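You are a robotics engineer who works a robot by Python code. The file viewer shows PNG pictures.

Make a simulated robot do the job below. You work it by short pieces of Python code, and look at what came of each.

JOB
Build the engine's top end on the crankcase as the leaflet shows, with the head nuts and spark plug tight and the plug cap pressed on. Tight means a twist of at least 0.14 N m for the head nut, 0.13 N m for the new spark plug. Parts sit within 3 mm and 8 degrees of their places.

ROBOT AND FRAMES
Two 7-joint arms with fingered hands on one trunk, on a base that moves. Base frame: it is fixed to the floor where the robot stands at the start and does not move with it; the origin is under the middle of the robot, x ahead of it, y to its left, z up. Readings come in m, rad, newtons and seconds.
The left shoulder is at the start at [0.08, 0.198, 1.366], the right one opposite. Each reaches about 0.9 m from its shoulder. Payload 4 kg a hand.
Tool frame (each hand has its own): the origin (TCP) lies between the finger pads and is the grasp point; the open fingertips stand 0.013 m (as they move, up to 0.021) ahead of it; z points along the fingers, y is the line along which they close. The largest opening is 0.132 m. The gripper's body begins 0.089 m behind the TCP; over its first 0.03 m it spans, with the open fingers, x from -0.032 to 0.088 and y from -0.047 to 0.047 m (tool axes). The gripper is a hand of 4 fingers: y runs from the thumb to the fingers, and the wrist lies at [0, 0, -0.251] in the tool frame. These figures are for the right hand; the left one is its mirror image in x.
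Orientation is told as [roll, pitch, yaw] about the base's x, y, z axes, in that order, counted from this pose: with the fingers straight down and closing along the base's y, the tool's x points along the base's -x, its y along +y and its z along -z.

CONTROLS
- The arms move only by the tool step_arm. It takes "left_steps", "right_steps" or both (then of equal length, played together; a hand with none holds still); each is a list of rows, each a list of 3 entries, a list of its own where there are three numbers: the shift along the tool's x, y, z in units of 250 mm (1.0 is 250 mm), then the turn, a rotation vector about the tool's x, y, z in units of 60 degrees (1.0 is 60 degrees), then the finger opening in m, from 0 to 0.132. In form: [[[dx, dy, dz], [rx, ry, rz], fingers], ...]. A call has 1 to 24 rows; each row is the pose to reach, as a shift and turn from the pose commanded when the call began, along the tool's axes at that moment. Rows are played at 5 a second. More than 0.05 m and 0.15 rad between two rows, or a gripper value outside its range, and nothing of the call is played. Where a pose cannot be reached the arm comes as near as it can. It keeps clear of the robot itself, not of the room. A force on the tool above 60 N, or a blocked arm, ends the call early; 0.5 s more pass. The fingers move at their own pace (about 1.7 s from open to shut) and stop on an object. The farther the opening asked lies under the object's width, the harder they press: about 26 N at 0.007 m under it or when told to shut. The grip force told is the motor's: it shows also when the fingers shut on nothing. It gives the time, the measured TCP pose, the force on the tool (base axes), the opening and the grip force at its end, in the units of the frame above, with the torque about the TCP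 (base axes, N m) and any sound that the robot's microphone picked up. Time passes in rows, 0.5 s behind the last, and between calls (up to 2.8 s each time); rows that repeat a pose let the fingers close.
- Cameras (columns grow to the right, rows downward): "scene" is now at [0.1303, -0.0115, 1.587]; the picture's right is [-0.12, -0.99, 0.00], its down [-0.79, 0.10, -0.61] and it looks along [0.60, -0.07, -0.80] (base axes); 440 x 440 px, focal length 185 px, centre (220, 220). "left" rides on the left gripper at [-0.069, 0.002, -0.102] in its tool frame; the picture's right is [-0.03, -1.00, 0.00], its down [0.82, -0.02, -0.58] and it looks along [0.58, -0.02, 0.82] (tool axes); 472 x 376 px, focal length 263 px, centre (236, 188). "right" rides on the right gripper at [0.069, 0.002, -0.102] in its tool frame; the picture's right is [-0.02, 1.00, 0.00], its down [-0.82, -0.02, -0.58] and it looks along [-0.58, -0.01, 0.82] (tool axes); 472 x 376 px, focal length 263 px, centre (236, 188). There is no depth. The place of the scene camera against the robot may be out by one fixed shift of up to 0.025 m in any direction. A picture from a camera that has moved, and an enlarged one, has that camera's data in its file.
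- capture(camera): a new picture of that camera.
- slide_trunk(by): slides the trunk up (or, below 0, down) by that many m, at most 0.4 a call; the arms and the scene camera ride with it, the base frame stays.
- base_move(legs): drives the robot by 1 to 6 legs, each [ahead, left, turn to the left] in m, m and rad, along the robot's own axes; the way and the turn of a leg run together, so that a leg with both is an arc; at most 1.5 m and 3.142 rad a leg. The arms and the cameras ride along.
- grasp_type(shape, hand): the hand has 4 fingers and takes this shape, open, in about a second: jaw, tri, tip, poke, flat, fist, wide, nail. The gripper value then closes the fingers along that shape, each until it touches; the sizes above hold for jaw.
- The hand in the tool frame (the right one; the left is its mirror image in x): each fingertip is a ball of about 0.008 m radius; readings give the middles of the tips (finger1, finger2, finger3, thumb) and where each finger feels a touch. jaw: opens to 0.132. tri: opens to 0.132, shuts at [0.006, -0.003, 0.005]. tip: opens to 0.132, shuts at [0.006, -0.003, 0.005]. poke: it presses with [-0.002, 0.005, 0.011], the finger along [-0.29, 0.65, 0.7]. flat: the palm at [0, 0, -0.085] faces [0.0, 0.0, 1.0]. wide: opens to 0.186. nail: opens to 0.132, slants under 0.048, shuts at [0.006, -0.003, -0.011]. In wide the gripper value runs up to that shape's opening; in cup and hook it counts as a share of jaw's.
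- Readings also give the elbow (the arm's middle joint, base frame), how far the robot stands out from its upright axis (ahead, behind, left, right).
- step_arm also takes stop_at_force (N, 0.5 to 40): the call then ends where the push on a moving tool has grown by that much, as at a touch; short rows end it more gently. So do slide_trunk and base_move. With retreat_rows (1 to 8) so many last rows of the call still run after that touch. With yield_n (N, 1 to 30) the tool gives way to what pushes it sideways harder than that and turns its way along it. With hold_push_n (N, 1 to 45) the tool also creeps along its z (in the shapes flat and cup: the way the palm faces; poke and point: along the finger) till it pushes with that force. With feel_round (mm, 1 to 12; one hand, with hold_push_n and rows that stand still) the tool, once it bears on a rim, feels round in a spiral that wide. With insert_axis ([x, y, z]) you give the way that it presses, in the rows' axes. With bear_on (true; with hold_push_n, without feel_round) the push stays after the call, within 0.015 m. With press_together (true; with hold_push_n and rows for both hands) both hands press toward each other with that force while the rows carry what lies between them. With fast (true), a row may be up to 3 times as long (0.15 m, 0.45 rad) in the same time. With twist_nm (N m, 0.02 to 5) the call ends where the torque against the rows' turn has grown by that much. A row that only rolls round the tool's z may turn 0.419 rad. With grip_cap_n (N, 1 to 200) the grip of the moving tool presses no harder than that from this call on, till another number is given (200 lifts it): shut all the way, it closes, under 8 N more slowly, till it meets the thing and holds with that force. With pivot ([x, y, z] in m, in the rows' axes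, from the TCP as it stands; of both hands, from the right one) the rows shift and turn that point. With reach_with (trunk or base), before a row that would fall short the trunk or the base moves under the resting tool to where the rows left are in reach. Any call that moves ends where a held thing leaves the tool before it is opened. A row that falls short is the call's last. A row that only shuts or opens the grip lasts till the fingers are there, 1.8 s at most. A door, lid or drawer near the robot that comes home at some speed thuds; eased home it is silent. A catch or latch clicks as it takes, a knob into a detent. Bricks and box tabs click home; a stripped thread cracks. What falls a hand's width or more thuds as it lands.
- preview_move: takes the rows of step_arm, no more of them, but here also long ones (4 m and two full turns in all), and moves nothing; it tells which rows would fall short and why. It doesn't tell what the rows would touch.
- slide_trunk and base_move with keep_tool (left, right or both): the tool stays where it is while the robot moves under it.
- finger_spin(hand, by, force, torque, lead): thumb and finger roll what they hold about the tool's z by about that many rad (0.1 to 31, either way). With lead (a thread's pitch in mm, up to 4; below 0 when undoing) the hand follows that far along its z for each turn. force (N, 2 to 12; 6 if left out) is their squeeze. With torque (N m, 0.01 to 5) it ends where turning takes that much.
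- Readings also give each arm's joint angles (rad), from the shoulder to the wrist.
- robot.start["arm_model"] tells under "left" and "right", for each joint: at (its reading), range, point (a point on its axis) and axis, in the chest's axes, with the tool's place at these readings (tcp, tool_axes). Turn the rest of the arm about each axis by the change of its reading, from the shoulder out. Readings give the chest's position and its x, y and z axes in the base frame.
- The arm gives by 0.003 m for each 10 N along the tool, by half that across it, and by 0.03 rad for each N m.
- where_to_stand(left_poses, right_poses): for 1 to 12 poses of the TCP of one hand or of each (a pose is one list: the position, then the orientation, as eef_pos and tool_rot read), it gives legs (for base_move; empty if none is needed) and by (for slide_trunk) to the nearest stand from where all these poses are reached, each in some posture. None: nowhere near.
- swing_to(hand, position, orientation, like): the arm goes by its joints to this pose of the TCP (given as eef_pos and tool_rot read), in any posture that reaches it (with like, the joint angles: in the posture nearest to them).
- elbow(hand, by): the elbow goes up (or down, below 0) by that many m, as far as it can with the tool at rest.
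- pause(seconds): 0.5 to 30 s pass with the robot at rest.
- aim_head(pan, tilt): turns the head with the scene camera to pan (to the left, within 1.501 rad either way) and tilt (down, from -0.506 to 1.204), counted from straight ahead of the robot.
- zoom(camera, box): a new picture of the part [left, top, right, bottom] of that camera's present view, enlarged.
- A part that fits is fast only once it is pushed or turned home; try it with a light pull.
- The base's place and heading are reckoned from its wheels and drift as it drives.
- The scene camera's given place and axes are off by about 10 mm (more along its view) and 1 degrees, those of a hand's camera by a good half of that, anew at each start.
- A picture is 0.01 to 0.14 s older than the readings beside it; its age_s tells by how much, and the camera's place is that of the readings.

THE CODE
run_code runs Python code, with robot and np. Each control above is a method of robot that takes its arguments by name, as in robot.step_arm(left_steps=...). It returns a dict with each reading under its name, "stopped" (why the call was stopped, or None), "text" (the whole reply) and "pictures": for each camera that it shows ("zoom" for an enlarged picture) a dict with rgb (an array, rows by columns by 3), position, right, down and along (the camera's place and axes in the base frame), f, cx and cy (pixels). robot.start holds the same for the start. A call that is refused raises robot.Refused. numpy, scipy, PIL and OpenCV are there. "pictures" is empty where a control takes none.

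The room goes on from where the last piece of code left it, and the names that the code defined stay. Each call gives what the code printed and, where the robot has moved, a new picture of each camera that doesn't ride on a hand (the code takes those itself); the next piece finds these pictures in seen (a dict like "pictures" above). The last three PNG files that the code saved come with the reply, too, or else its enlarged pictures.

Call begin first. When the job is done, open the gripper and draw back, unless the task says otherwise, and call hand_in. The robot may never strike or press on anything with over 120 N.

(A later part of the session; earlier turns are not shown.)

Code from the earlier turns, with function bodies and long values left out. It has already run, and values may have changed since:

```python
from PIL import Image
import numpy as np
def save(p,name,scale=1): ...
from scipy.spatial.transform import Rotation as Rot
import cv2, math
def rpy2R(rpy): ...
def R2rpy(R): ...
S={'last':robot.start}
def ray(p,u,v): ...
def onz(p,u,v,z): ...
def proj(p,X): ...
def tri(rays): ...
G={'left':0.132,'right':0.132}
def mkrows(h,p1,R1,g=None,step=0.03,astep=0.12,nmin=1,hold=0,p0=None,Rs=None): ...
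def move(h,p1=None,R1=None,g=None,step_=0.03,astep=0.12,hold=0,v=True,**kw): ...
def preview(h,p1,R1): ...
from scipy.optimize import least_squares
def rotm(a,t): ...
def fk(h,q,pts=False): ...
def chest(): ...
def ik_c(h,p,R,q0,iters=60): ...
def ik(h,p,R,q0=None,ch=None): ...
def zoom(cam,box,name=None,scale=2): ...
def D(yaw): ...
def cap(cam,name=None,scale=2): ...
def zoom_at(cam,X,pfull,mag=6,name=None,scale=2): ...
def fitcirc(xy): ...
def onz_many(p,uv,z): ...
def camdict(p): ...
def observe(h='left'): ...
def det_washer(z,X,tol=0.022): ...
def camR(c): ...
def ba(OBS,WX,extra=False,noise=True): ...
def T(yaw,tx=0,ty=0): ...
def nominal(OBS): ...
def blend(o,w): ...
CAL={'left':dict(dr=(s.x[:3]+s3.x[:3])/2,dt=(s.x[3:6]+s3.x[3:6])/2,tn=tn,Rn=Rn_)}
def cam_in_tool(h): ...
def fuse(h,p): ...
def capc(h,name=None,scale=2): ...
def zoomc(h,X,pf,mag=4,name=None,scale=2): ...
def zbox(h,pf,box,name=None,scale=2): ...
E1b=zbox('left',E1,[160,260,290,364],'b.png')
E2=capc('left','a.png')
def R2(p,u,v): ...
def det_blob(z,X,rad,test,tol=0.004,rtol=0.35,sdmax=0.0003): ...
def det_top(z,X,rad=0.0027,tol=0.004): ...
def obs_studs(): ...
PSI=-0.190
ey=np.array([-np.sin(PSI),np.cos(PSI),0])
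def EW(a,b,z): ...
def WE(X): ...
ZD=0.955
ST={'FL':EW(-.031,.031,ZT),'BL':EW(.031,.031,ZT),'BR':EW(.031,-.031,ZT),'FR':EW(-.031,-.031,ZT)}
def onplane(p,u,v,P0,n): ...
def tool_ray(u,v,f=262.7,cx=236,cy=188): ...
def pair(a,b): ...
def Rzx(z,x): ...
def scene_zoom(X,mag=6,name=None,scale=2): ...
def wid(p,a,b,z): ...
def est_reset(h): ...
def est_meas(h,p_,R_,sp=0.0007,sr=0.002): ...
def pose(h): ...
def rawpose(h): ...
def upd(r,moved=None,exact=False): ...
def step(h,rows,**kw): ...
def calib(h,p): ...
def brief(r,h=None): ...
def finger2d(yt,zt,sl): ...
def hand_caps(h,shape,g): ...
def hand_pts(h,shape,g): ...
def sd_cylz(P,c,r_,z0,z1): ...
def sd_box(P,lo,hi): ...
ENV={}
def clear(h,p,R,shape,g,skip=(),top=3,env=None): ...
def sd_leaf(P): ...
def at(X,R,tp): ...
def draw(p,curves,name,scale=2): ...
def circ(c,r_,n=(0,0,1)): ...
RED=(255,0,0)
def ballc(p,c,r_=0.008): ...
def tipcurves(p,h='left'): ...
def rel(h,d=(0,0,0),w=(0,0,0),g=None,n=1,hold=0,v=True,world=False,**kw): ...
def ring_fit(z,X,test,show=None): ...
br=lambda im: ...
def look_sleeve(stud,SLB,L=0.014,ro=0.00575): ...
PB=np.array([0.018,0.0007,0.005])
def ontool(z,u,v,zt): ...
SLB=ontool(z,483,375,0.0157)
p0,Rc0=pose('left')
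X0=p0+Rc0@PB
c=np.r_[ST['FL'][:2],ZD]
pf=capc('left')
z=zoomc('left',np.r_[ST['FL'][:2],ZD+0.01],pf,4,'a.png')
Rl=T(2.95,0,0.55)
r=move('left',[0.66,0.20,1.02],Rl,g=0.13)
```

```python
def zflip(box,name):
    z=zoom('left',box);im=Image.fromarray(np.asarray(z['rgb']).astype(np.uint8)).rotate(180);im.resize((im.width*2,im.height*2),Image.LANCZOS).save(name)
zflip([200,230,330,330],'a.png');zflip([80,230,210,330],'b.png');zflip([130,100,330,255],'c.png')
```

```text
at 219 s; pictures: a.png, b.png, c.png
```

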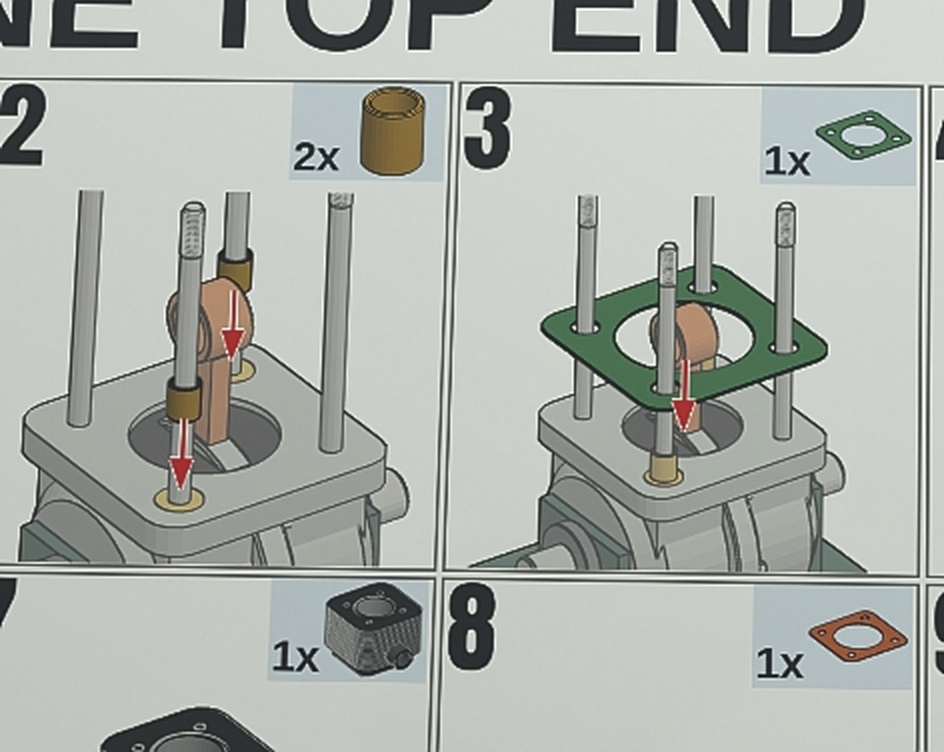

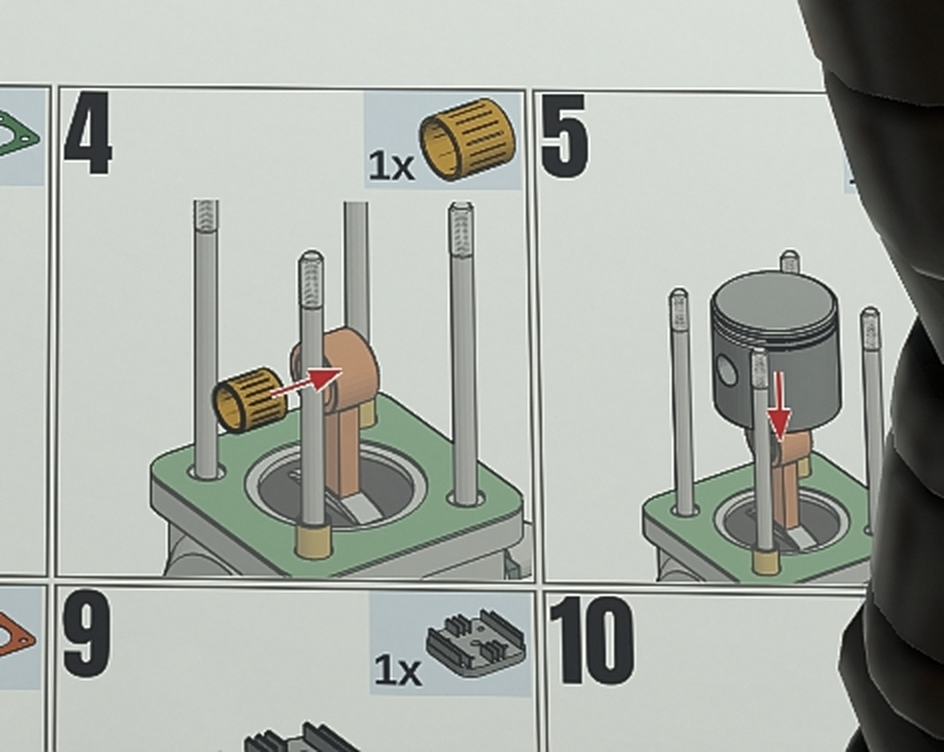

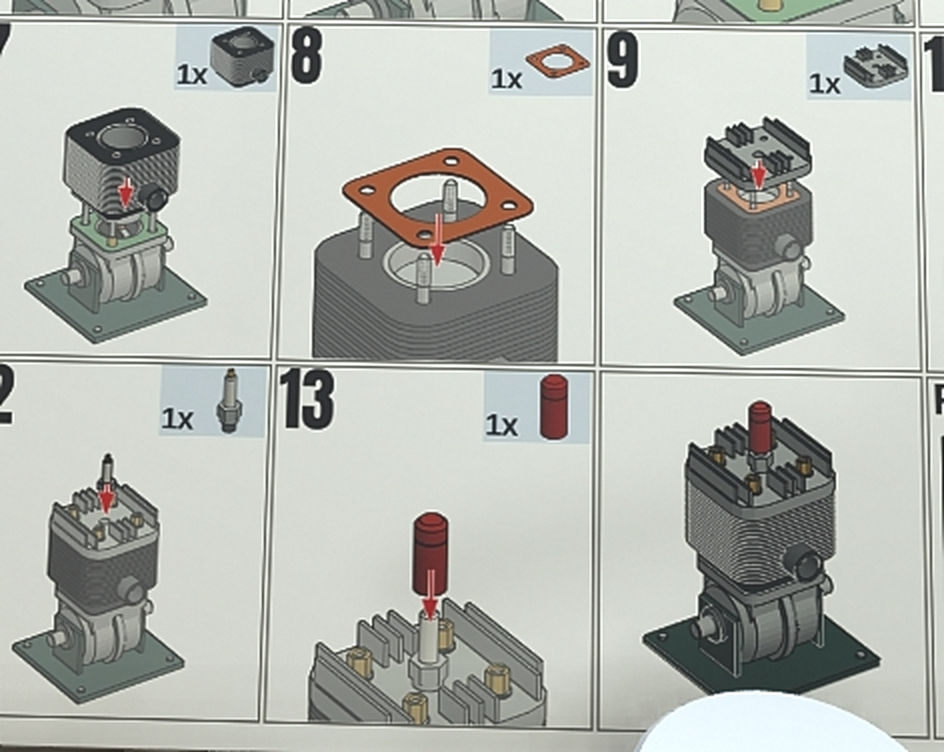

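```python
r=move('left',[0.56,0.28,1.06],D(2.95),v=False)
r=move('right',[0.45,-0.20,1.06],D(-0.2))
r=move('right',[0.56,-0.19,1.04],D(-0.19))
p=cap('right','a.png');z=zoom('right',[150,100,310,228],'b.png')
```

```text
right est [ 0.4504 -0.1999  1.0598] rpy [ 0.     0.001 -0.2  ] F [-0.7, 0.4, 0.2] T [-0.01, 0.0, -0.03] w 0.1322 gf 0.1 q [0.007, -0.496, 1.422, 1.089, 1.155, -2.707, -0.222]
right est [ 0.5603 -0.19    1.041 ] rpy [ 0.    -0.001 -0.191] F [-0.1, -1.1, 0.0] T [-0.02, -0.03, 0.01] w 0.1322 gf 0.0 q [-0.017, 0.04, 1.115, 0.742, 0.929, -2.426, -0.433]
at 224 s; pictures: scene, a.png, b.png
```

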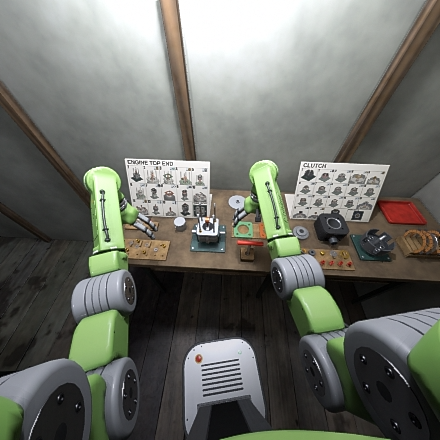

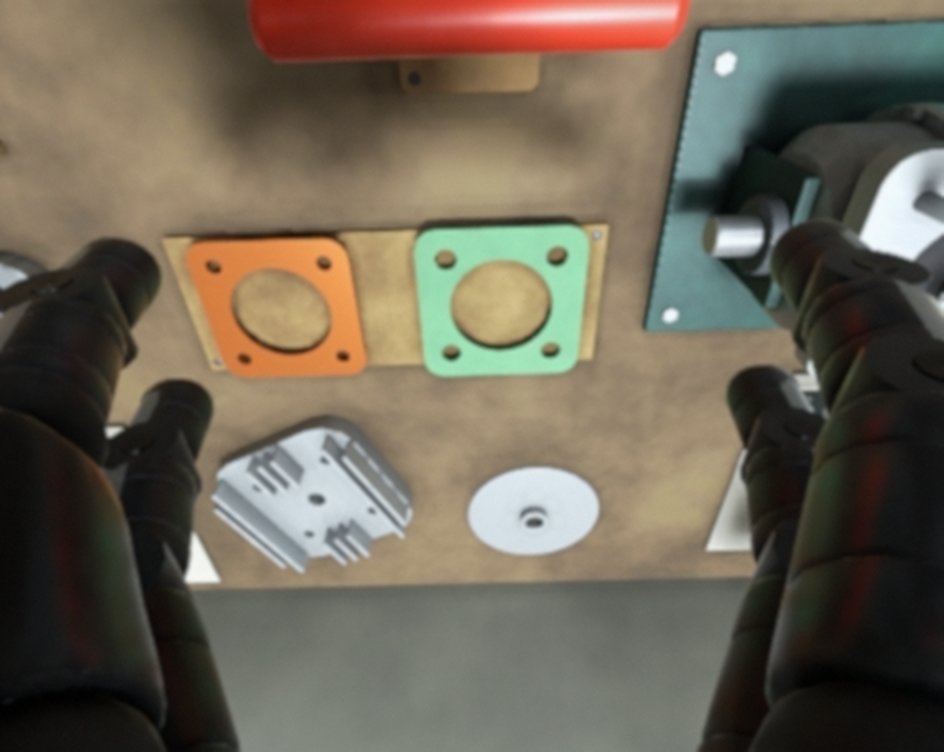

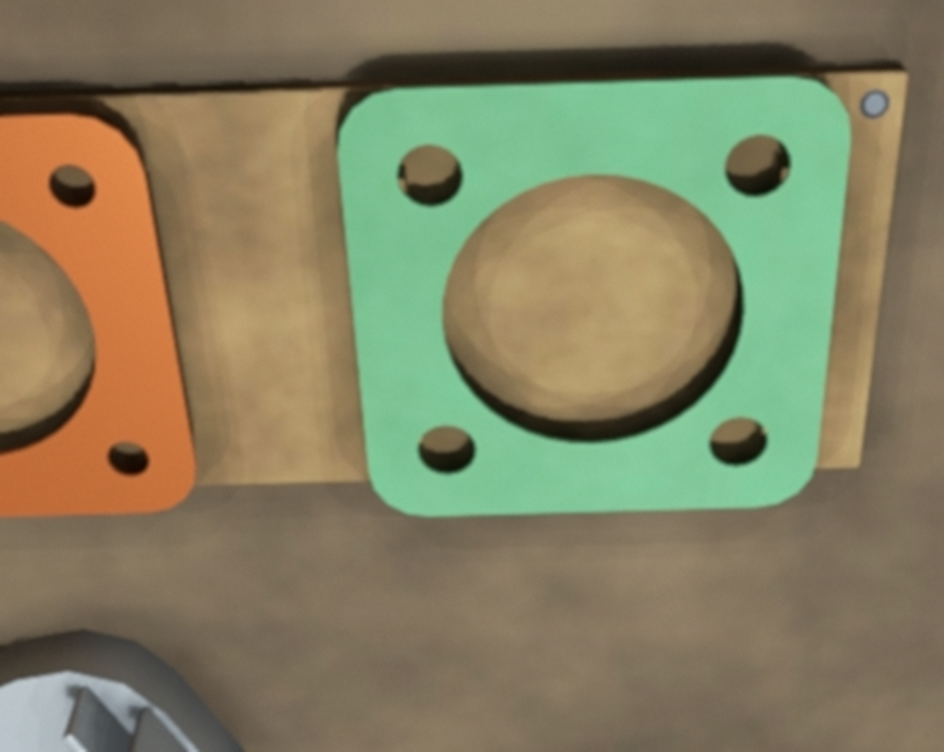

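```python
GZ,e=tri([R2(E1b,400,80),R2(E2,190,233)]);print('from left cam',GZ,e,tri([R2(E1b,400,80),R2(E2,274,235)]))
print('orange',tri([R2(E1b,355,233),R2(E2,100,229)]))
green=lambda im:(im[...,1]-im[...,0])>0.10*im[...,1]+3
orange=lambda im:(im[...,0]>1.55*im[...,1])&(im[...,0]>50)
def holes(z,Z,test,rmin,rmax,up=2,sdmax=0.0004):
    im=cv2.GaussianBlur(np.asarray(z['rgb']).astype(np.float32),(0,0),0.7)
    im=cv2.resize(im,None,fx=up,fy=up,interpolation=cv2.INTER_LINEAR)
    cs,_=cv2.findContours(test(im).astype(np.uint8),cv2.RETR_LIST,cv2.CHAIN_APPROX_NONE);out=[]
    for c in cs:
        if len(c)<40: continue
        Q=onz_many(z,(c[:,0,:]+0.5)/up,Z);cc,rr,sd=fitcirc(Q[:,:2])
        if rmin<rr<rmax and sd<sdmax: out.append((np.r_[cc,Z],rr,sd))
    return out
for o in holes(z,0.868,green,0.003,0.04)+holes(z,0.868,orange,0.003,0.04): print(o)
```

```text
from left cam [ 0.6084 -0.2112  0.8655] [0.0010728165747089383, 0.0010728165747086672] (array([ 0.6075, -0.1273,  0.9271]), [0.006494188294292573, 0.006494188294292676])
orange (array([ 0.5949, -0.2733,  0.8678]), [0.0020113690485563905, 0.00201136904855614])
(array([ 0.6625, -0.2244,  0.868 ]), np.float64(0.005267718384442015), np.float64(0.00011700755681685018))
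(array([ 0.6738, -0.1638,  0.868 ]), np.float64(0.005345539410259406), np.float64(0.0001556520456047451))
(array([ 0.6379, -0.1883,  0.868 ]), np.float64(0.02953097137726729), np.float64(0.00017131624445305602))
(array([ 0.6022, -0.2129,  0.868 ]), np.float64(0.005629268016740569), np.float64(0.00017637294975125493))
(array([ 0.6136, -0.1522,  0.868 ]), np.float64(0.0055795865258549465), np.float64(0.00022558661465044386))
(array([ 0.6504, -0.2909,  0.868 ]), np.float64(0.0037386388442128505), np.float64(0.00030136865132407155))
(array([ 0.5897, -0.2793,  0.868 ]), np.float64(0.003923630637164419), np.float64(0.00023219096916504966))
at 224 s; pictures: none, as the robot has not moved
```

```python
GX=np.array([[0.6625,-0.2244,0.868],[0.6738,-0.1638,0.868],[0.6022,-0.2129,0.868],[0.6136,-0.1522,0.868]])
OBR=[]
def observe_r():
    p=cap('right');o={'h':'right','cam':camdict(p),'pose':rawpose('right'),'pts':{},'full':p}
    cen=GX.mean(0);z=zoom_at('right',cen,p,2.2)
    hs=holes(z,0.868,green,0.004,0.007)
    for i,X in enumerate(GX):
        c=[h_ for h_ in hs if np.linalg.norm(h_[0]-X)<0.02]
        if c:
            uv=proj(z,c[0][0])[0];o['pts'][i]=((uv[0]-z['cx'])/z['f'],(uv[1]-z['cy'])/z['f'])
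    print('   found',list(o['pts']));OBR.append(o);return o
def pathclear(h,p1,R1,shape='tip',g=None,n=8,skip=()):
    p0,Rs=pose(h);w=Rot.from_matrix(Rs.T@R1).as_rotvec();best=(1e9,);q=S['last'][h+'_joint angles'];emax=0
    for t in np.linspace(0,1,n+1)[1:]:
        p=p0+t*(np.array(p1)-p0);R=Rs@Rot.from_rotvec(w*t).as_matrix()
        c=clear(h,p,R,shape,G[h] if g is None else g,skip,1)[0]
        if c[0]<best[0]: best=c
        q,e=ik(h,p,R,q);emax=max(emax,e)
    return best,round(emax,4)
def smove(h,p1,R1,shape='tip',margin=8,skip=(),ikmax=0.03,**kw):
    b,e=pathclear(h,p1,R1,shape,kw.get('g'),12,skip)
    if b[0]<margin or e>ikmax: raise RuntimeError('path not clear %s ik %s'%(b,e))
    return move(h,p1,R1,**kw)
observe_r()
cen=GX.mean(0)
for yaw,tx,ty,dist in [(-0.19,0,-0.25,0.27),(-0.19,0.35,-0.1,0.27),(-1.0,0,0,0.26),(-1.7,0,0,0.24),(-1.7,0,0.3,0.26),(-0.8,-0.3,0,0.27),(0.7,0,0,0.27),(1.3,0,0,0.24),(1.3,0,-0.35,0.27),(1.3,0.3,0,0.26),(0.6,0,0.3,0.29)]:
    R=T(yaw,tx,ty);p=cen-R@(np.array([0.069,0.002,-0.102])+dist*np.array([-0.53,0,0.85]))
    b,e=pathclear('right',p,R,'jaw');print(yaw,tx,ty,np.round(p,3),b,e)
    if b[0]>15 and e<0.01:
        r=move('right',p,R,v=False);o=observe_r()
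save(o['full'],'a.png',2)
```

```text
found [0, 1, 2, 3]
-0.19 0 -0.25 [ 0.536 -0.171  0.973] (7.7, 'wrench', 'dist') 0.0
-0.19 0.35 -0.1 [ 0.561 -0.132  0.981] (7.6, 'deck', 'mid') 0.0
-1.0 0 0 [ 0.599 -0.132  0.987] (5.6, 'wrench', 'dist') 0.0
-1.7 0 0 [ 0.644 -0.13   0.97 ] (-3.8, 'studBR', 'cam') 0.0
-1.7 0 0.3 [ 0.64  -0.158  1.002] (31.7, 'wrench', 'dist') 0.0
   found [0, 1, 2, 3]
-0.8 -0.3 0 [ 0.558 -0.163  0.989] (-17.9, 'wrench', 'dist') 0.0
0.7 0 0 [ 0.583 -0.238  0.996] (9.0, 'wrench', 'dist') 0.0
1.3 0 0 [ 0.624 -0.245  0.97 ] (36.6, 'wrench', 'mid') 0.0
   found [0, 2, 3]
1.3 0 -0.35 [ 0.61  -0.298  0.962] (36.6, 'wrench', 'mid') 0.0
   found [0, 1, 2, 3]
1.3 0.3 0 [ 0.588 -0.246  0.982] (1.2, 'wrench', 'mid') 0.0
0.6 0 0.3 [ 0.608 -0.212  1.031] (32.1, 'wrench', 'dist') 0.0001
   found [0, 1, 2, 3]
at 238 s; pictures: scene, a.png
```

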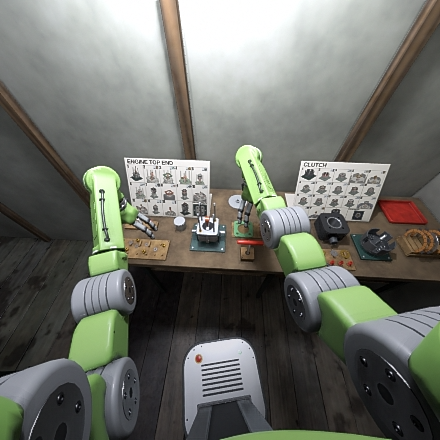

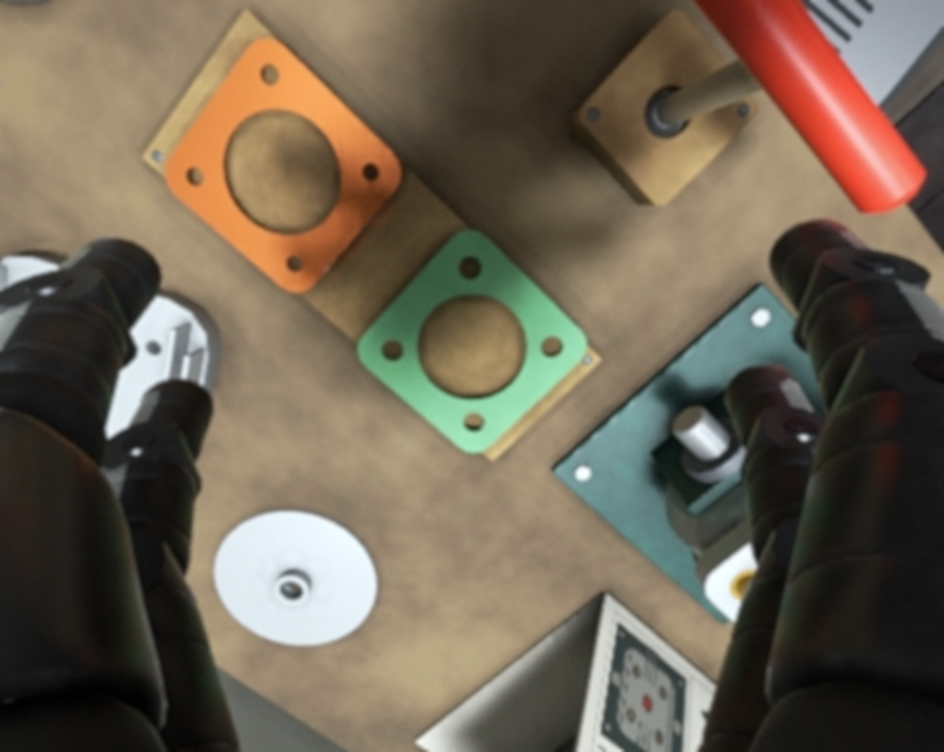

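```python
for yaw,tx,ty,dist in [(-0.19,0,-0.3,0.32),(-0.19,0.4,-0.1,0.32),(-1.0,0,0,0.30),(-0.8,-0.35,0,0.33),(-1.9,0,0,0.31),(-2.4,0,0.1,0.27),(-1.0,0,0.3,0.28),(0.7,0,0,0.30),(1.3,0.35,0,0.31),(1.5,0,0.15,0.21),(2.0,0,0,0.21),(2.5,0,0.25,0.22),(1.6,-0.3,0,0.22)]:
    R=T(yaw,tx,ty);p=cen-R@(np.array([0.069,0.002,-0.102])+dist*np.array([-0.53,0,0.85]))
    b,e=pathclear('right',p,R,'jaw');print(yaw,tx,ty,np.round(p,3),b,e)
    if b[0]>15 and e<0.01:
        r=move('right',p,R,v=False);o=observe_r()
tn,Rn_,sd=nominal(OBR);print(tn,sd)
OB2=[blend(o,0.55) for o in OBR]
s=ba(OB2,GX);s3=ba(OB2,GX,False,False)
X=s.x[8:20].reshape(4,3);print(np.linalg.norm(X[0]-X[1]),np.linalg.norm(X[0]-X[2]))
```

```text
-0.19 0 -0.3 [ 0.494 -0.163  1.001] (9.1, 'wrench', 'dist') 0.0001
-0.19 0.4 -0.1 [ 0.535 -0.105  1.015] (5.7, 'studFR', 'mid') 0.0
-1.0 0 0 [ 0.588 -0.114  1.021] (0.6, 'studBR', 'mid') 0.0
-0.8 -0.35 0 [ 0.519 -0.156  1.035] (14.9, 'wrench', 'dist') 0.0
-1.9 0 0 [ 0.667 -0.097  1.03 ] (13.1, 'studFR', 'mid') 0.0001
-2.4 0 0.1 [ 0.682 -0.146  1.002] (21.6, 'studBR', 'mid') 0.0002
   found [0, 1, 2, 3]
-1.0 0 0.3 [ 0.617 -0.159  1.021] (38.5, 'studBR', 'dist') 0.0
   found [0, 1, 2, 3]
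0.7 0 0 [ 0.57  -0.248  1.021] (26.3, 'wrench', 'dist') 0.0
   found [0, 1, 2, 3]
1.3 0.35 0 [ 0.561 -0.266  1.02 ] (1.3, 'wrench', 'dist') 0.0
1.5 0 0.15 [ 0.638 -0.219  0.95 ] (13.3, 'wrench', 'dist') 0.0
2.0 0 0 [ 0.657 -0.226  0.944] (15.0, 'wrench', 'dist') 0.0
2.5 0 0.25 [ 0.659 -0.202  0.962] (15.6, 'wrench', 'dist') 0.0727
1.6 -0.3 0 [ 0.666 -0.235  0.949] (22.2, 'wrench', 'dist') 0.0446
[ 0.0691  0.0019 -0.1007] [0.0012 0.0014 0.0009]
cost 51.47748941974021 n 44
[ 0.0022  0.0115  0.0092 -0.0012  0.0043  0.0059 -0.      0.    ] 
sd [0.0032 0.007  0.0102 0.0017 0.0011 0.0032 0.     0.    ]
[[ 0.6693 -0.2235  0.8643]
 [ 0.681  -0.163   0.8648]
 [ 0.6093 -0.2118  0.8641]
 [ 0.6209 -0.1512  0.8648]]
cost 650.4382561653842 n 44
[-0.0045  0.012   0.0012 -0.0015  0.0039 -0.0043 -0.      0.    ] 
sd [0.0015 0.0019 0.0035 0.0005 0.0004 0.0012 0.     0.    ]
[[ 0.6707 -0.2245  0.8656]
 [ 0.6822 -0.1619  0.866 ]
 [ 0.6084 -0.213   0.8653]
 [ 0.62   -0.1503  0.8661]]
0.06163396733905473 0.061177079925748445
at 251 s; pictures: scene, 392_zoom.png, 395_zoom.png, 398_zoom.png
```

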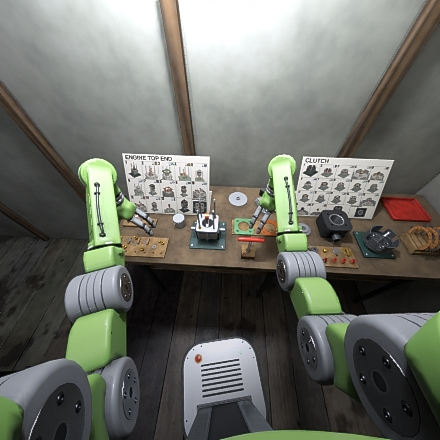

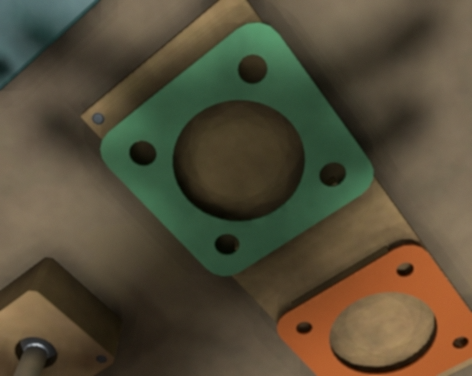

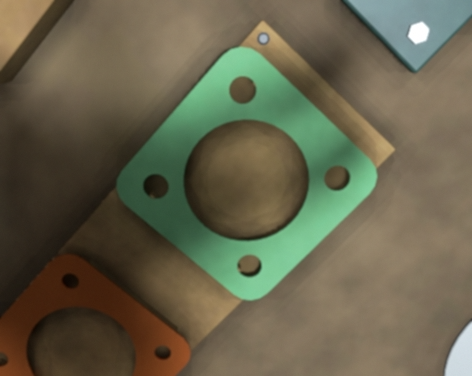

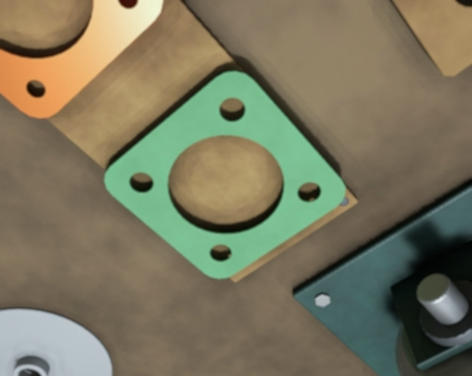

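```python
CAL['right']=dict(dr=s.x[:3]*0.6+s3.x[:3]*0.4,dt=s.x[3:6]*0.7+s3.x[3:6]*0.3,tn=tn,Rn=Rn_)
OBS_R2=[]
def obs_studs_r():
    p=cap('right');o={'cam':camdict(p),'pose':rawpose('right'),'pts':{}};pf=calib('right',p)
    for i,(nm,X) in enumerate(ST.items()):
        u,v=proj(pf,X)[0]
        if not(5<u<467 and 5<v<371): continue
        z=zoomc('right',X,pf,6);b=det_top(z,X,0.0028)
        if b and b[3]<0.00015:
            uv=proj(z,np.r_[b[1],X[2]])[0];o['pts'][i]=((uv[0]-z['cx'])/z['f'],(uv[1]-z['cy'])/z['f']);print('  ',nm,np.round((b[1]-X[:2])*1000,1),round(b[2],5),round(b[3],5))
    OBS_R2.append(o);return pf
smove('right',[0.58,-0.15,1.13],D(0.3),'jaw',v=False)
for pos,R in [([0.585,-0.005,1.13],D(-0.19)),([0.61,-0.005,1.125],D(-0.19)),([0.61,-0.03,1.13],D(0.6)),([0.62,-0.035,1.125],D(1.38)),([0.61,0.01,1.13],D(-1.0)),([0.625,0.02,1.125],D(-1.76)),([0.60,0.0,1.14],T(-0.19,0,0.3)),([0.61,-0.005,1.135],T(-0.19,0.3,0.1)),([0.61,-0.01,1.135],T(-0.19,-0.3,0.1))]:
    try:
        smove('right',pos,R,'jaw',v=False);pf=obs_studs_r()
    except RuntimeError as e: print(e)
save(pf,'a.png',2)
```

```text
FL [1.2 0.1] 0.00297 7e-05
   BL [1.9 0. ] 0.00278 5e-05
   BR [ 1.5 -0.8] 0.00291 5e-05
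   FR [ 0.9 -0.9] 0.00297 5e-05
   BL [1.1 0.7] 0.0028 4e-05
   BR [ 0.8 -0.1] 0.00291 4e-05
   FL [1.6 2. ] 0.00288 4e-05
   BL [2.3 1.7] 0.00292 4e-05
   BR [2.2 0.9] 0.00285 4e-05
   FL [1.2 2. ] 0.00291 5e-05
   BL [1.8 1.6] 0.00287 5e-05
   BR [1.9 1.1] 0.00282 3e-05
   BL [ 0.6 -0.4] 0.00294 4e-05
   BR [ 0.4 -1.1] 0.00287 5e-05
   FR [-0.5 -1.2] 0.00288 5e-05
   BL [-0.6 -0.2] 0.00295 3e-05
   BR [-0.6 -0.9] 0.00284 4e-05
   FR [-1.2 -0.7] 0.00294 5e-05
   BR [ 1.8 -0.7] 0.0029 4e-05
   BL [ 2.8 -0.2] 0.00292 4e-05
   BR [ 2.4 -1. ] 0.00285 4e-05
   FR [ 1.5 -0.9] 0.00291 3e-05
   FL [0.8 0.7] 0.00287 3e-05
   BL [1.5 0.6] 0.00289 4e-05
   BR [ 1.3 -0.1] 0.00294 4e-05
at 273 s; pictures: scene, a.png
```

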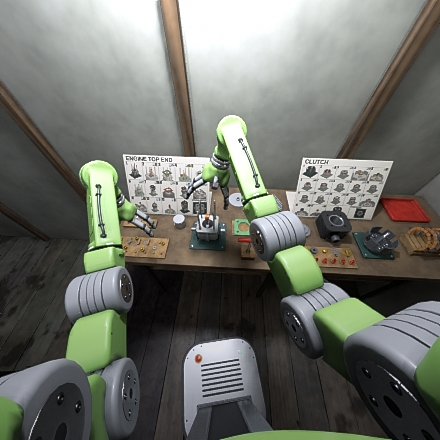

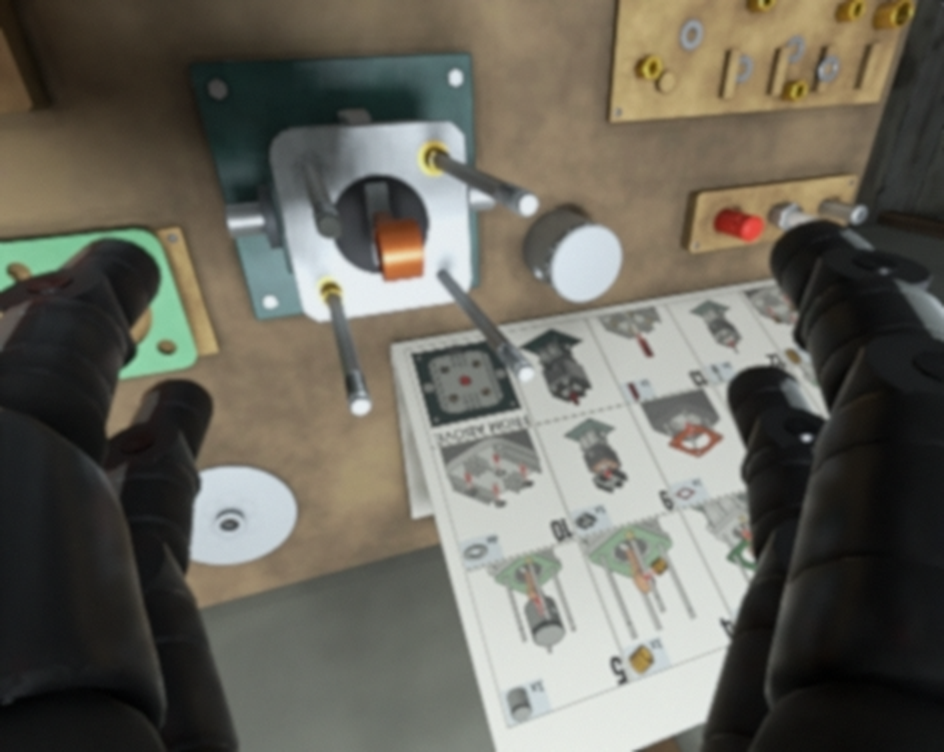

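```python
tn,Rn_,sd=nominal(OBR+OBS_R2);print(tn,sd)
OA=[blend(o,0.55) for o in OBR];OS=[blend(o,0.55) for o in OBS_R2]
STX=np.array(list(ST.values()))
def sq(x,y,z,a):
    c,s_=np.cos(a),np.sin(a);return np.array([[x+c*u-s_*v,y+s_*u+c*v,z] for u,v in [(.031,-.031),(.031,.031),(-.031,-.031),(-.031,.031)]])
def resr(x):
    dr,dt=x[:3],x[3:6];Xg=sq(*x[6:10]);Xs=STX+x[10:13];nz=x[13:].reshape(-1,6);out=[]
    for j,o in enumerate(OA+OS):
        X=Xg if j<len(OA) else Xs
        Rc=camR(o['cam']);c=o['cam']['position']+Rc@dt;Rc=Rc@Rot.from_rotvec(dr).as_matrix()
        Rn=Rot.from_rotvec(nz[j,:3]).as_matrix();tp=o['pose'][0];c=tp+Rn@(c-tp)+nz[j,3:];Rc=Rn@Rc
        for i,uv in o['pts'].items():
            Y=Rc.T@(X[i]-c);out+=list((Y[:2]/Y[2]-uv)/(0.001 if j<len(OA) else 0.0005))
    out+=list((nz[:,:3]/0.0014).ravel())+list((nz[:,3:]/0.0005).ravel())+list(x[10:13]/0.0005)
    return np.array(out)
s=least_squares(resr,np.r_[np.zeros(6),0.645,-0.187,0.865,PSI,np.zeros(3+6*len(OA+OS))],x_scale=1e-3)
print(s.cost*2,len(s.fun)-len(s.x),s.x[:13],np.sqrt(np.diag(np.linalg.inv(s.jac.T@s.jac)))[:13])
CAL['right']=dict(dr=s.x[:3],dt=s.x[3:6],tn=tn,Rn=Rn_);GC=s.x[6:10].copy()
print(cam_in_tool('right'))
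r=move('right',[0.59,-0.17,1.13],D(-0.19),v=False)
r=smove('right',[0.60,-0.185,1.01],D(-0.19),'jaw')
pf=capc('right');z=zoomc('right',GC[:3],pf,2.2)
draw(z,[(circ(X,0.0062),RED) for X in sq(*GC)]+[(circ(GC[:3],0.030),RED)],'a.png')
for o in holes(z,GC[2],green,0.003,0.04): print(WE(o[0]),o[1:])
Gz=z
```

```text
[ 0.069   0.0019 -0.1008] [0.0011 0.0011 0.0009]
74.41547747614425 102 [-0.0031  0.0055  0.0047  0.0005  0.0026  0.004   0.6452 -0.1875  0.8639 -0.1887  0.0003  0.0007  0.0004] [0.0016 0.0015 0.0007 0.0004 0.0004 0.0004 0.0002 0.0002 0.0005 0.0015 0.0002 0.0002 0.0004]
(array([ 0.0645,  0.0023, -0.099 ]), array([[-0.026 , -0.8139, -0.5804],
       [ 0.9996, -0.0251, -0.0095],
       [-0.0068, -0.5804,  0.8143]]))
right est [ 0.5998 -0.1853  1.0112] rpy [-0.001  0.001 -0.19 ] F [0.2, 0.0, 0.0] T [0.05, 0.0, -0.02] w 0.1322 gf 0.1 q [-0.024, 0.257, 0.908, 0.637, 0.815, -2.262, -0.541]
[ 0.0862 -0.2062  0.8639] (np.float64(0.0052903812167374), np.float64(0.00013564473085284952))
[ 0.0862 -0.1441  0.8639] (np.float64(0.005325236988921908), np.float64(0.00017037806668393783))
[ 0.0647 -0.0735  0.8639] (np.float64(0.005098921104181711), np.float64(0.00020933235332754003))
[ 0.0551 -0.1752  0.8639] (np.float64(0.029771148006698347), np.float64(0.00016225245203850658))
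[ 0.0243 -0.2062  0.8639] (np.float64(0.0057857051986286955), np.float64(0.00012390114911393644))
[ 0.0243 -0.144   0.8639] (np.float64(0.00570293736178139), np.float64(0.00017933455144968522))
at 276 s; pictures: scene, a.png
```

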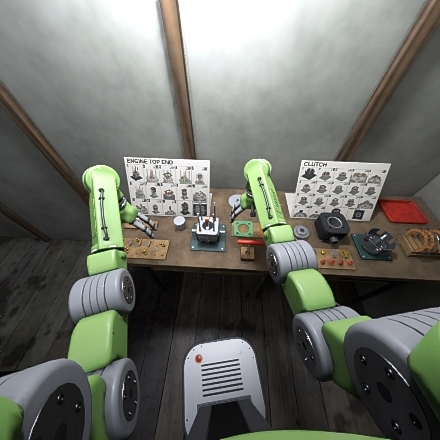

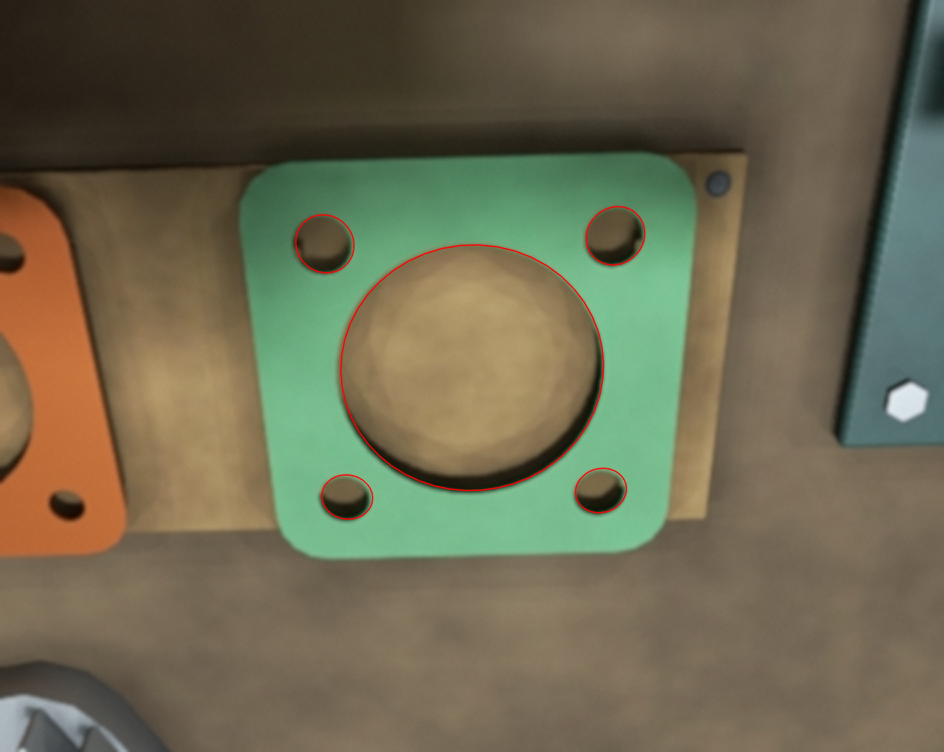

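```python
for nm,u,v,zz in [('bFL',745,153,0.856),('bBL',706,519,0.856),('gF',470,157,0.864),('gB',470,555,0.864),('gL',682,367,0.864),('gR',257,367,0.864)]:
    print(nm,WE(onz(Gz,u/2,v/2,zz)))
R=T(1.38,0,0.55);p=GC[:3]-R@(np.array([0.065,0.002,-0.1])+0.25*np.array([-0.58,0,0.81]));print(p)
r=smove('right',[0.62,-0.27,1.01],D(1.38),'jaw',v=False)
r=smove('right',p,R,'jaw')
pf=capc('right','b.png');Gs=zoomc('right',GC[:3]-0.04*ey,pf,2.4,'a.png')
```

```text
bFL [ 0.0101 -0.1161  0.856 ]
bBL [ 0.1   -0.115  0.856]
gF [ 0.0074 -0.1743  0.864 ]
gB [ 0.1041 -0.1757  0.864 ]
gL [ 0.0546 -0.1267  0.864 ]
gR [ 0.052  -0.2234  0.864 ]
[ 0.6443 -0.2022  0.9931]
right est [ 0.6454 -0.2028  0.9939] rpy [-0.001  0.55   1.376] F [-0.4, -0.2, 0.0] T [0.0, 0.02, 0.0] w 0.1322 gf 0.0 q [-0.206, 0.916, 0.152, 0.428, 0.218, -2.112, -2.03]
at 282 s; pictures: scene, b.png, a.png
```

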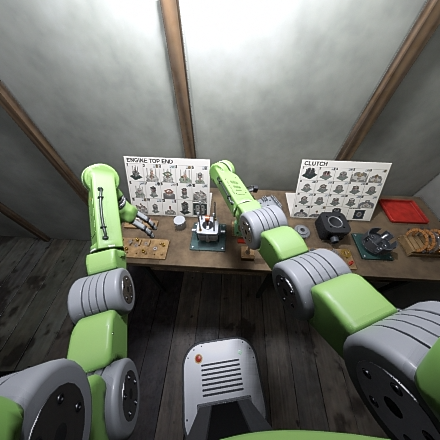

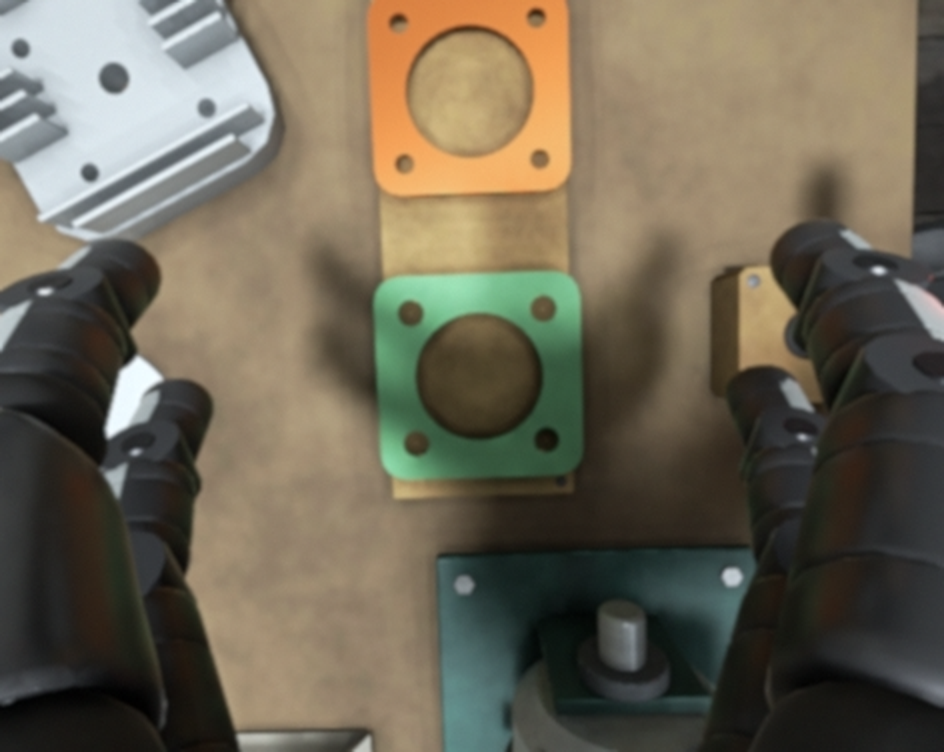

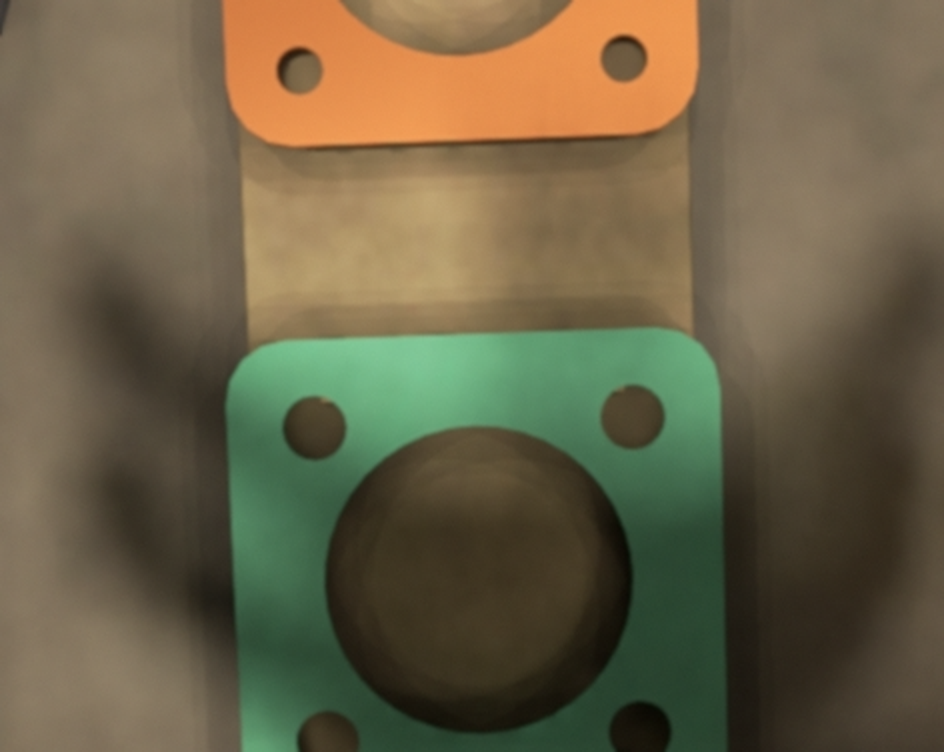

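```python
R=D(PSI+np.pi/2);GC0=np.array([0.6452,-0.1875,0.8635])
r=smove('right',GC0+[0,0,0.06],R,'jaw',g=0.11)
r=smove('right',GC0+[0,0,0.016],R,'jaw',margin=3,step_=0.015);print(r['right_fingertips'])
pf=capc('right','b.png');z=zoomc('right',GC0,pf,1.6)
hs=holes(z,0.864,green,0.003,0.04)
for o in hs: print(o[0],z['Rt'].T@(o[0]-z['tcp']),o[1:])
draw(z,[(circ(X,0.0062),RED) for X in sq(*GC)]+[(circ(GC[:3],0.030),RED)]+tipcurves(z,'right'),'a.png')
```

```text
right est [ 0.6453 -0.1874  0.9239] rpy [-0.     0.001  1.38 ] F [-0.1, -0.1, -0.7] T [0.02, 0.02, -0.02] w 0.1047 gf 0.1 q [-0.017, 0.634, 0.295, 0.642, 0.613, -1.906, -2.321]
right est [ 0.6454 -0.1877  0.8791] rpy [0.    0.001 1.381] F [0.2, -0.8, 0.7] T [0.0, 0.03, -0.01] w 0.1076 gf 0.0 q [-0.017, 0.752, 0.12, 0.532, 0.506, -1.681, -2.426]
[[0.0179, 0.0632, 0.0059], [-0.0181, 0.0625, 0.0055], [-0.0183, -0.0623, 0.0065], [0.0176, -0.0628, 0.0054]]
[ 0.6812 -0.1627  0.864 ] [-0.0314 -0.0303  0.0149] (np.float64(0.005341595324555369), np.float64(0.0003836142859733795))
[ 0.6206 -0.151   0.864 ] [-0.0314  0.0315  0.015 ] (np.float64(0.005459821161048648), np.float64(0.000328533885490693))
[ 0.6451 -0.188   0.864 ] [0.0003 0.0004 0.015 ] (np.float64(0.02981204387752472), np.float64(0.00032005135221800505))
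[ 0.6698 -0.2238  0.864 ] [ 0.0308 -0.0306  0.015 ] (np.float64(0.005856639326013156), np.float64(0.00015036885456435418))
[ 0.6089 -0.2121  0.864 ] [0.0308 0.0314 0.015 ] (np.float64(0.005826645272859283), np.float64(0.00011956234140483846))
at 284 s; pictures: scene, b.png, a.png
```

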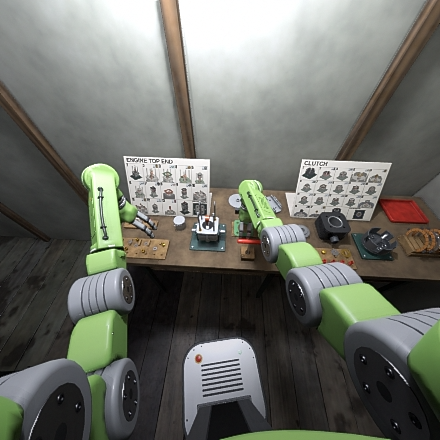

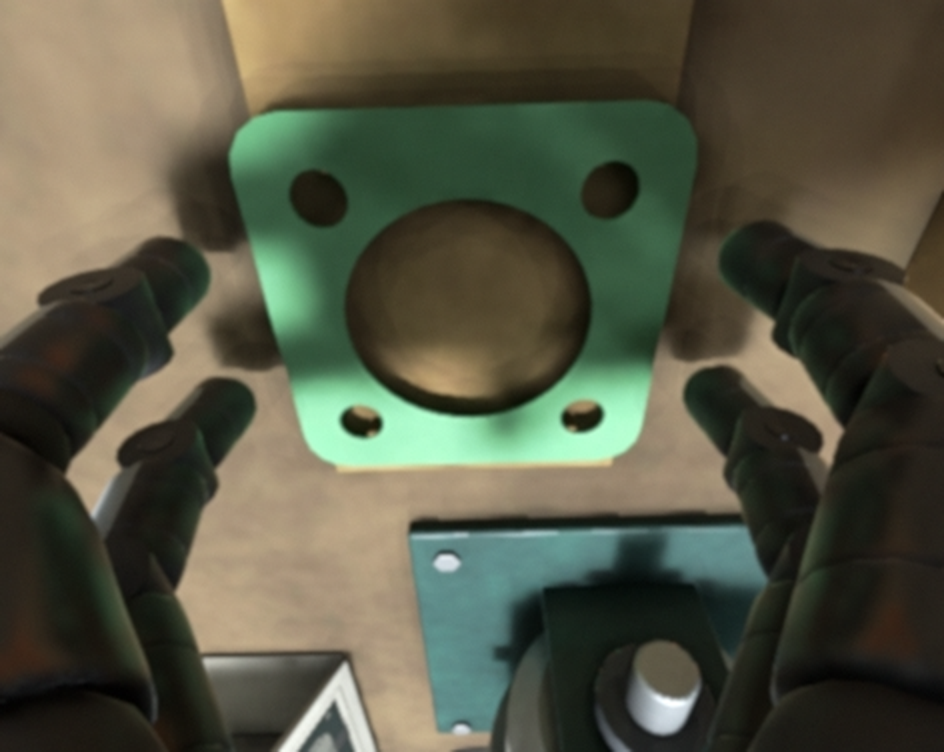

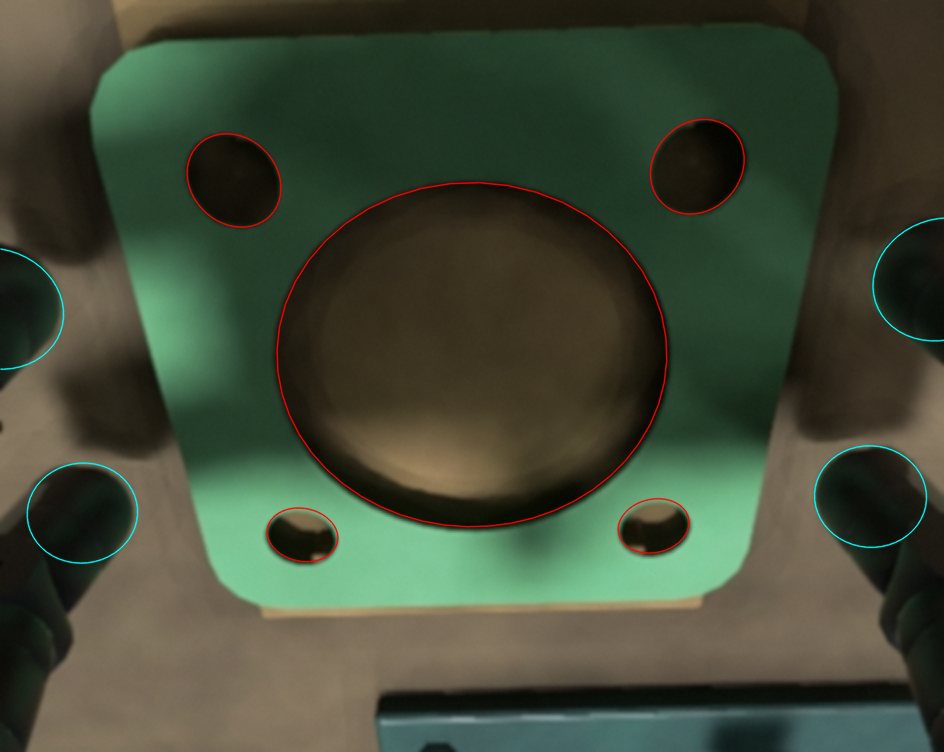

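```python
r=rel('right',[0,0,0.006],n=2,g=0.105,hold=2,v=False)
pb=pose('right')[0]
r=rel('right',[0,0,0.010],n=10,stop_at_force=2.5);print(pb,r['right_fingertips'])
```

```text
right est [ 0.6449 -0.1885  0.8633] rpy [0.    0.003 1.38 ] F [-0.6, 1.1, 1.6] T [0.05, 0.02, 0.0] w 0.1027 gf 0.1 q [-0.017, 0.826, 0.035, 0.466, 0.466, -1.58, -2.466]
STOPPED: stopped in row 10 (right hand): the force on the tool changed by as much as was asked; the commanded pose now lies on the row's line, as far along as the tool got
  | right_touch: [[0.0169, 0.065, 0.0133], [-0.018, 0.065, 0.0128], [-0.0192, -0.0646, 0.0126], -]
  | stopped in row 10 (right hand): the force on the tool changed by as much as was asked; the commanded pose now lies on the row's line, as far along as the tool got
[ 0.6455 -0.1876  0.8727] [[0.0178, 0.0614, 0.0053], [-0.0177, 0.0607, 0.0053], [-0.0176, -0.0607, 0.0048], [0.0179, -0.0611, 0.0051]]
at 289 s; pictures: scene
```

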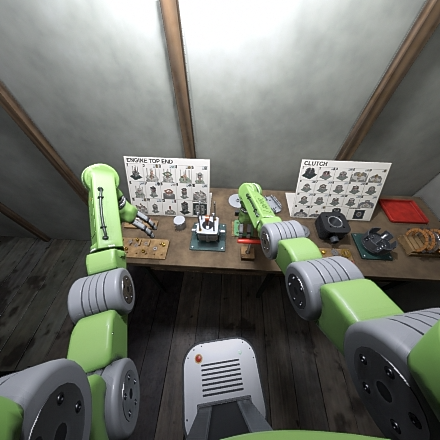

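```python
ZTAB=0.850
r=rel('right',[0.0003,0.0008,0.0037],n=2,world=True,hold=1)
r=rel('right',g=0.088,hold=8,grip_cap_n=7);print(r['right_fingertips'])
r=rel('right',[0,0,0.012],n=4,world=True,hold=1);print(r['right_fingertips'])
def gasket_in_hand(h,test,rh,zt=0.004,name='a.png',rb=0.030,mag=1.5):
    pf=capc(h);z=zoomc(h,pf['tcp']+pf['Rt']@np.array([0,0,zt]),pf,mag)
    zz=(z['tcp']+z['Rt']@np.array([0,0,zt]))[2]
    hs=holes(z,zz,test,0.003,0.04,sdmax=0.0008)
    for o in hs: print(np.round(z['Rt'].T@(o[0]-z['tcp']),4),np.round(o[1:],5))
    draw(z,[(circ(o[0],o[1]),RED) for o in hs]+tipcurves(z,h),name);return z,hs
z,hs=gasket_in_hand('right',green,0.0062)
```

```text
right est [ 0.645  -0.1871  0.8667] rpy [0.    0.003 1.38 ] F [0.1, -0.8, 0.4] T [-0.03, 0.0, -0.01] w 0.1027 gf 0.0 q [-0.019, 0.801, 0.061, 0.487, 0.476, -1.606, -2.452]
right est [ 0.6449 -0.1866  0.8663] rpy [0.    0.003 1.38 ] F [-0.3, -0.7, -0.9] T [-0.02, -0.01, -0.03] w 0.0882 gf 0.1 q [-0.021, 0.801, 0.061, 0.487, 0.476, -1.606, -2.454]
STOPPED: stopped in row 7 (right hand): the held thing left the tool; the commanded pose is now the measured one
  | left_mean force: [-0.14, -0.12, -0.02]
  | right_mean force: [-0.46, 0.19, 1.02]
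  | stopped in row 7 (right hand): the held thing left the tool; the commanded pose is now the measured one
[[0.0181, 0.0517, 0.0052], [-0.0179, 0.0518, 0.006], [-0.0177, -0.0518, 0.0042], [0.0175, -0.052, 0.0048]]
right est [ 0.6444 -0.1862  0.8788] rpy [0.    0.003 1.38 ] F [-0.2, -0.2, -0.1] T [-0.04, 0.01, 0.01] w 0.0884 gf 0.0 q [-0.021, 0.737, 0.138, 0.539, 0.511, -1.689, -2.417]
[[0.0181, 0.0517, 0.0052], [-0.0179, 0.0518, 0.006], [-0.0177, -0.0518, 0.0042], [0.0178, -0.0517, 0.0062]]
[-0.0803 -0.0103  0.0038] [0.0045 0.0003]
[-0.0428  0.0394  0.0039] [0.0073 0.0005]
[-0.0332 -0.0281  0.0039] [0.0061 0.0006]
[ 0.0321 -0.0279  0.0041] [0.0059 0.0003]
[0.03   0.0375 0.0041] [0.0071 0.0001]
at 294 s; pictures: scene, a.png
```

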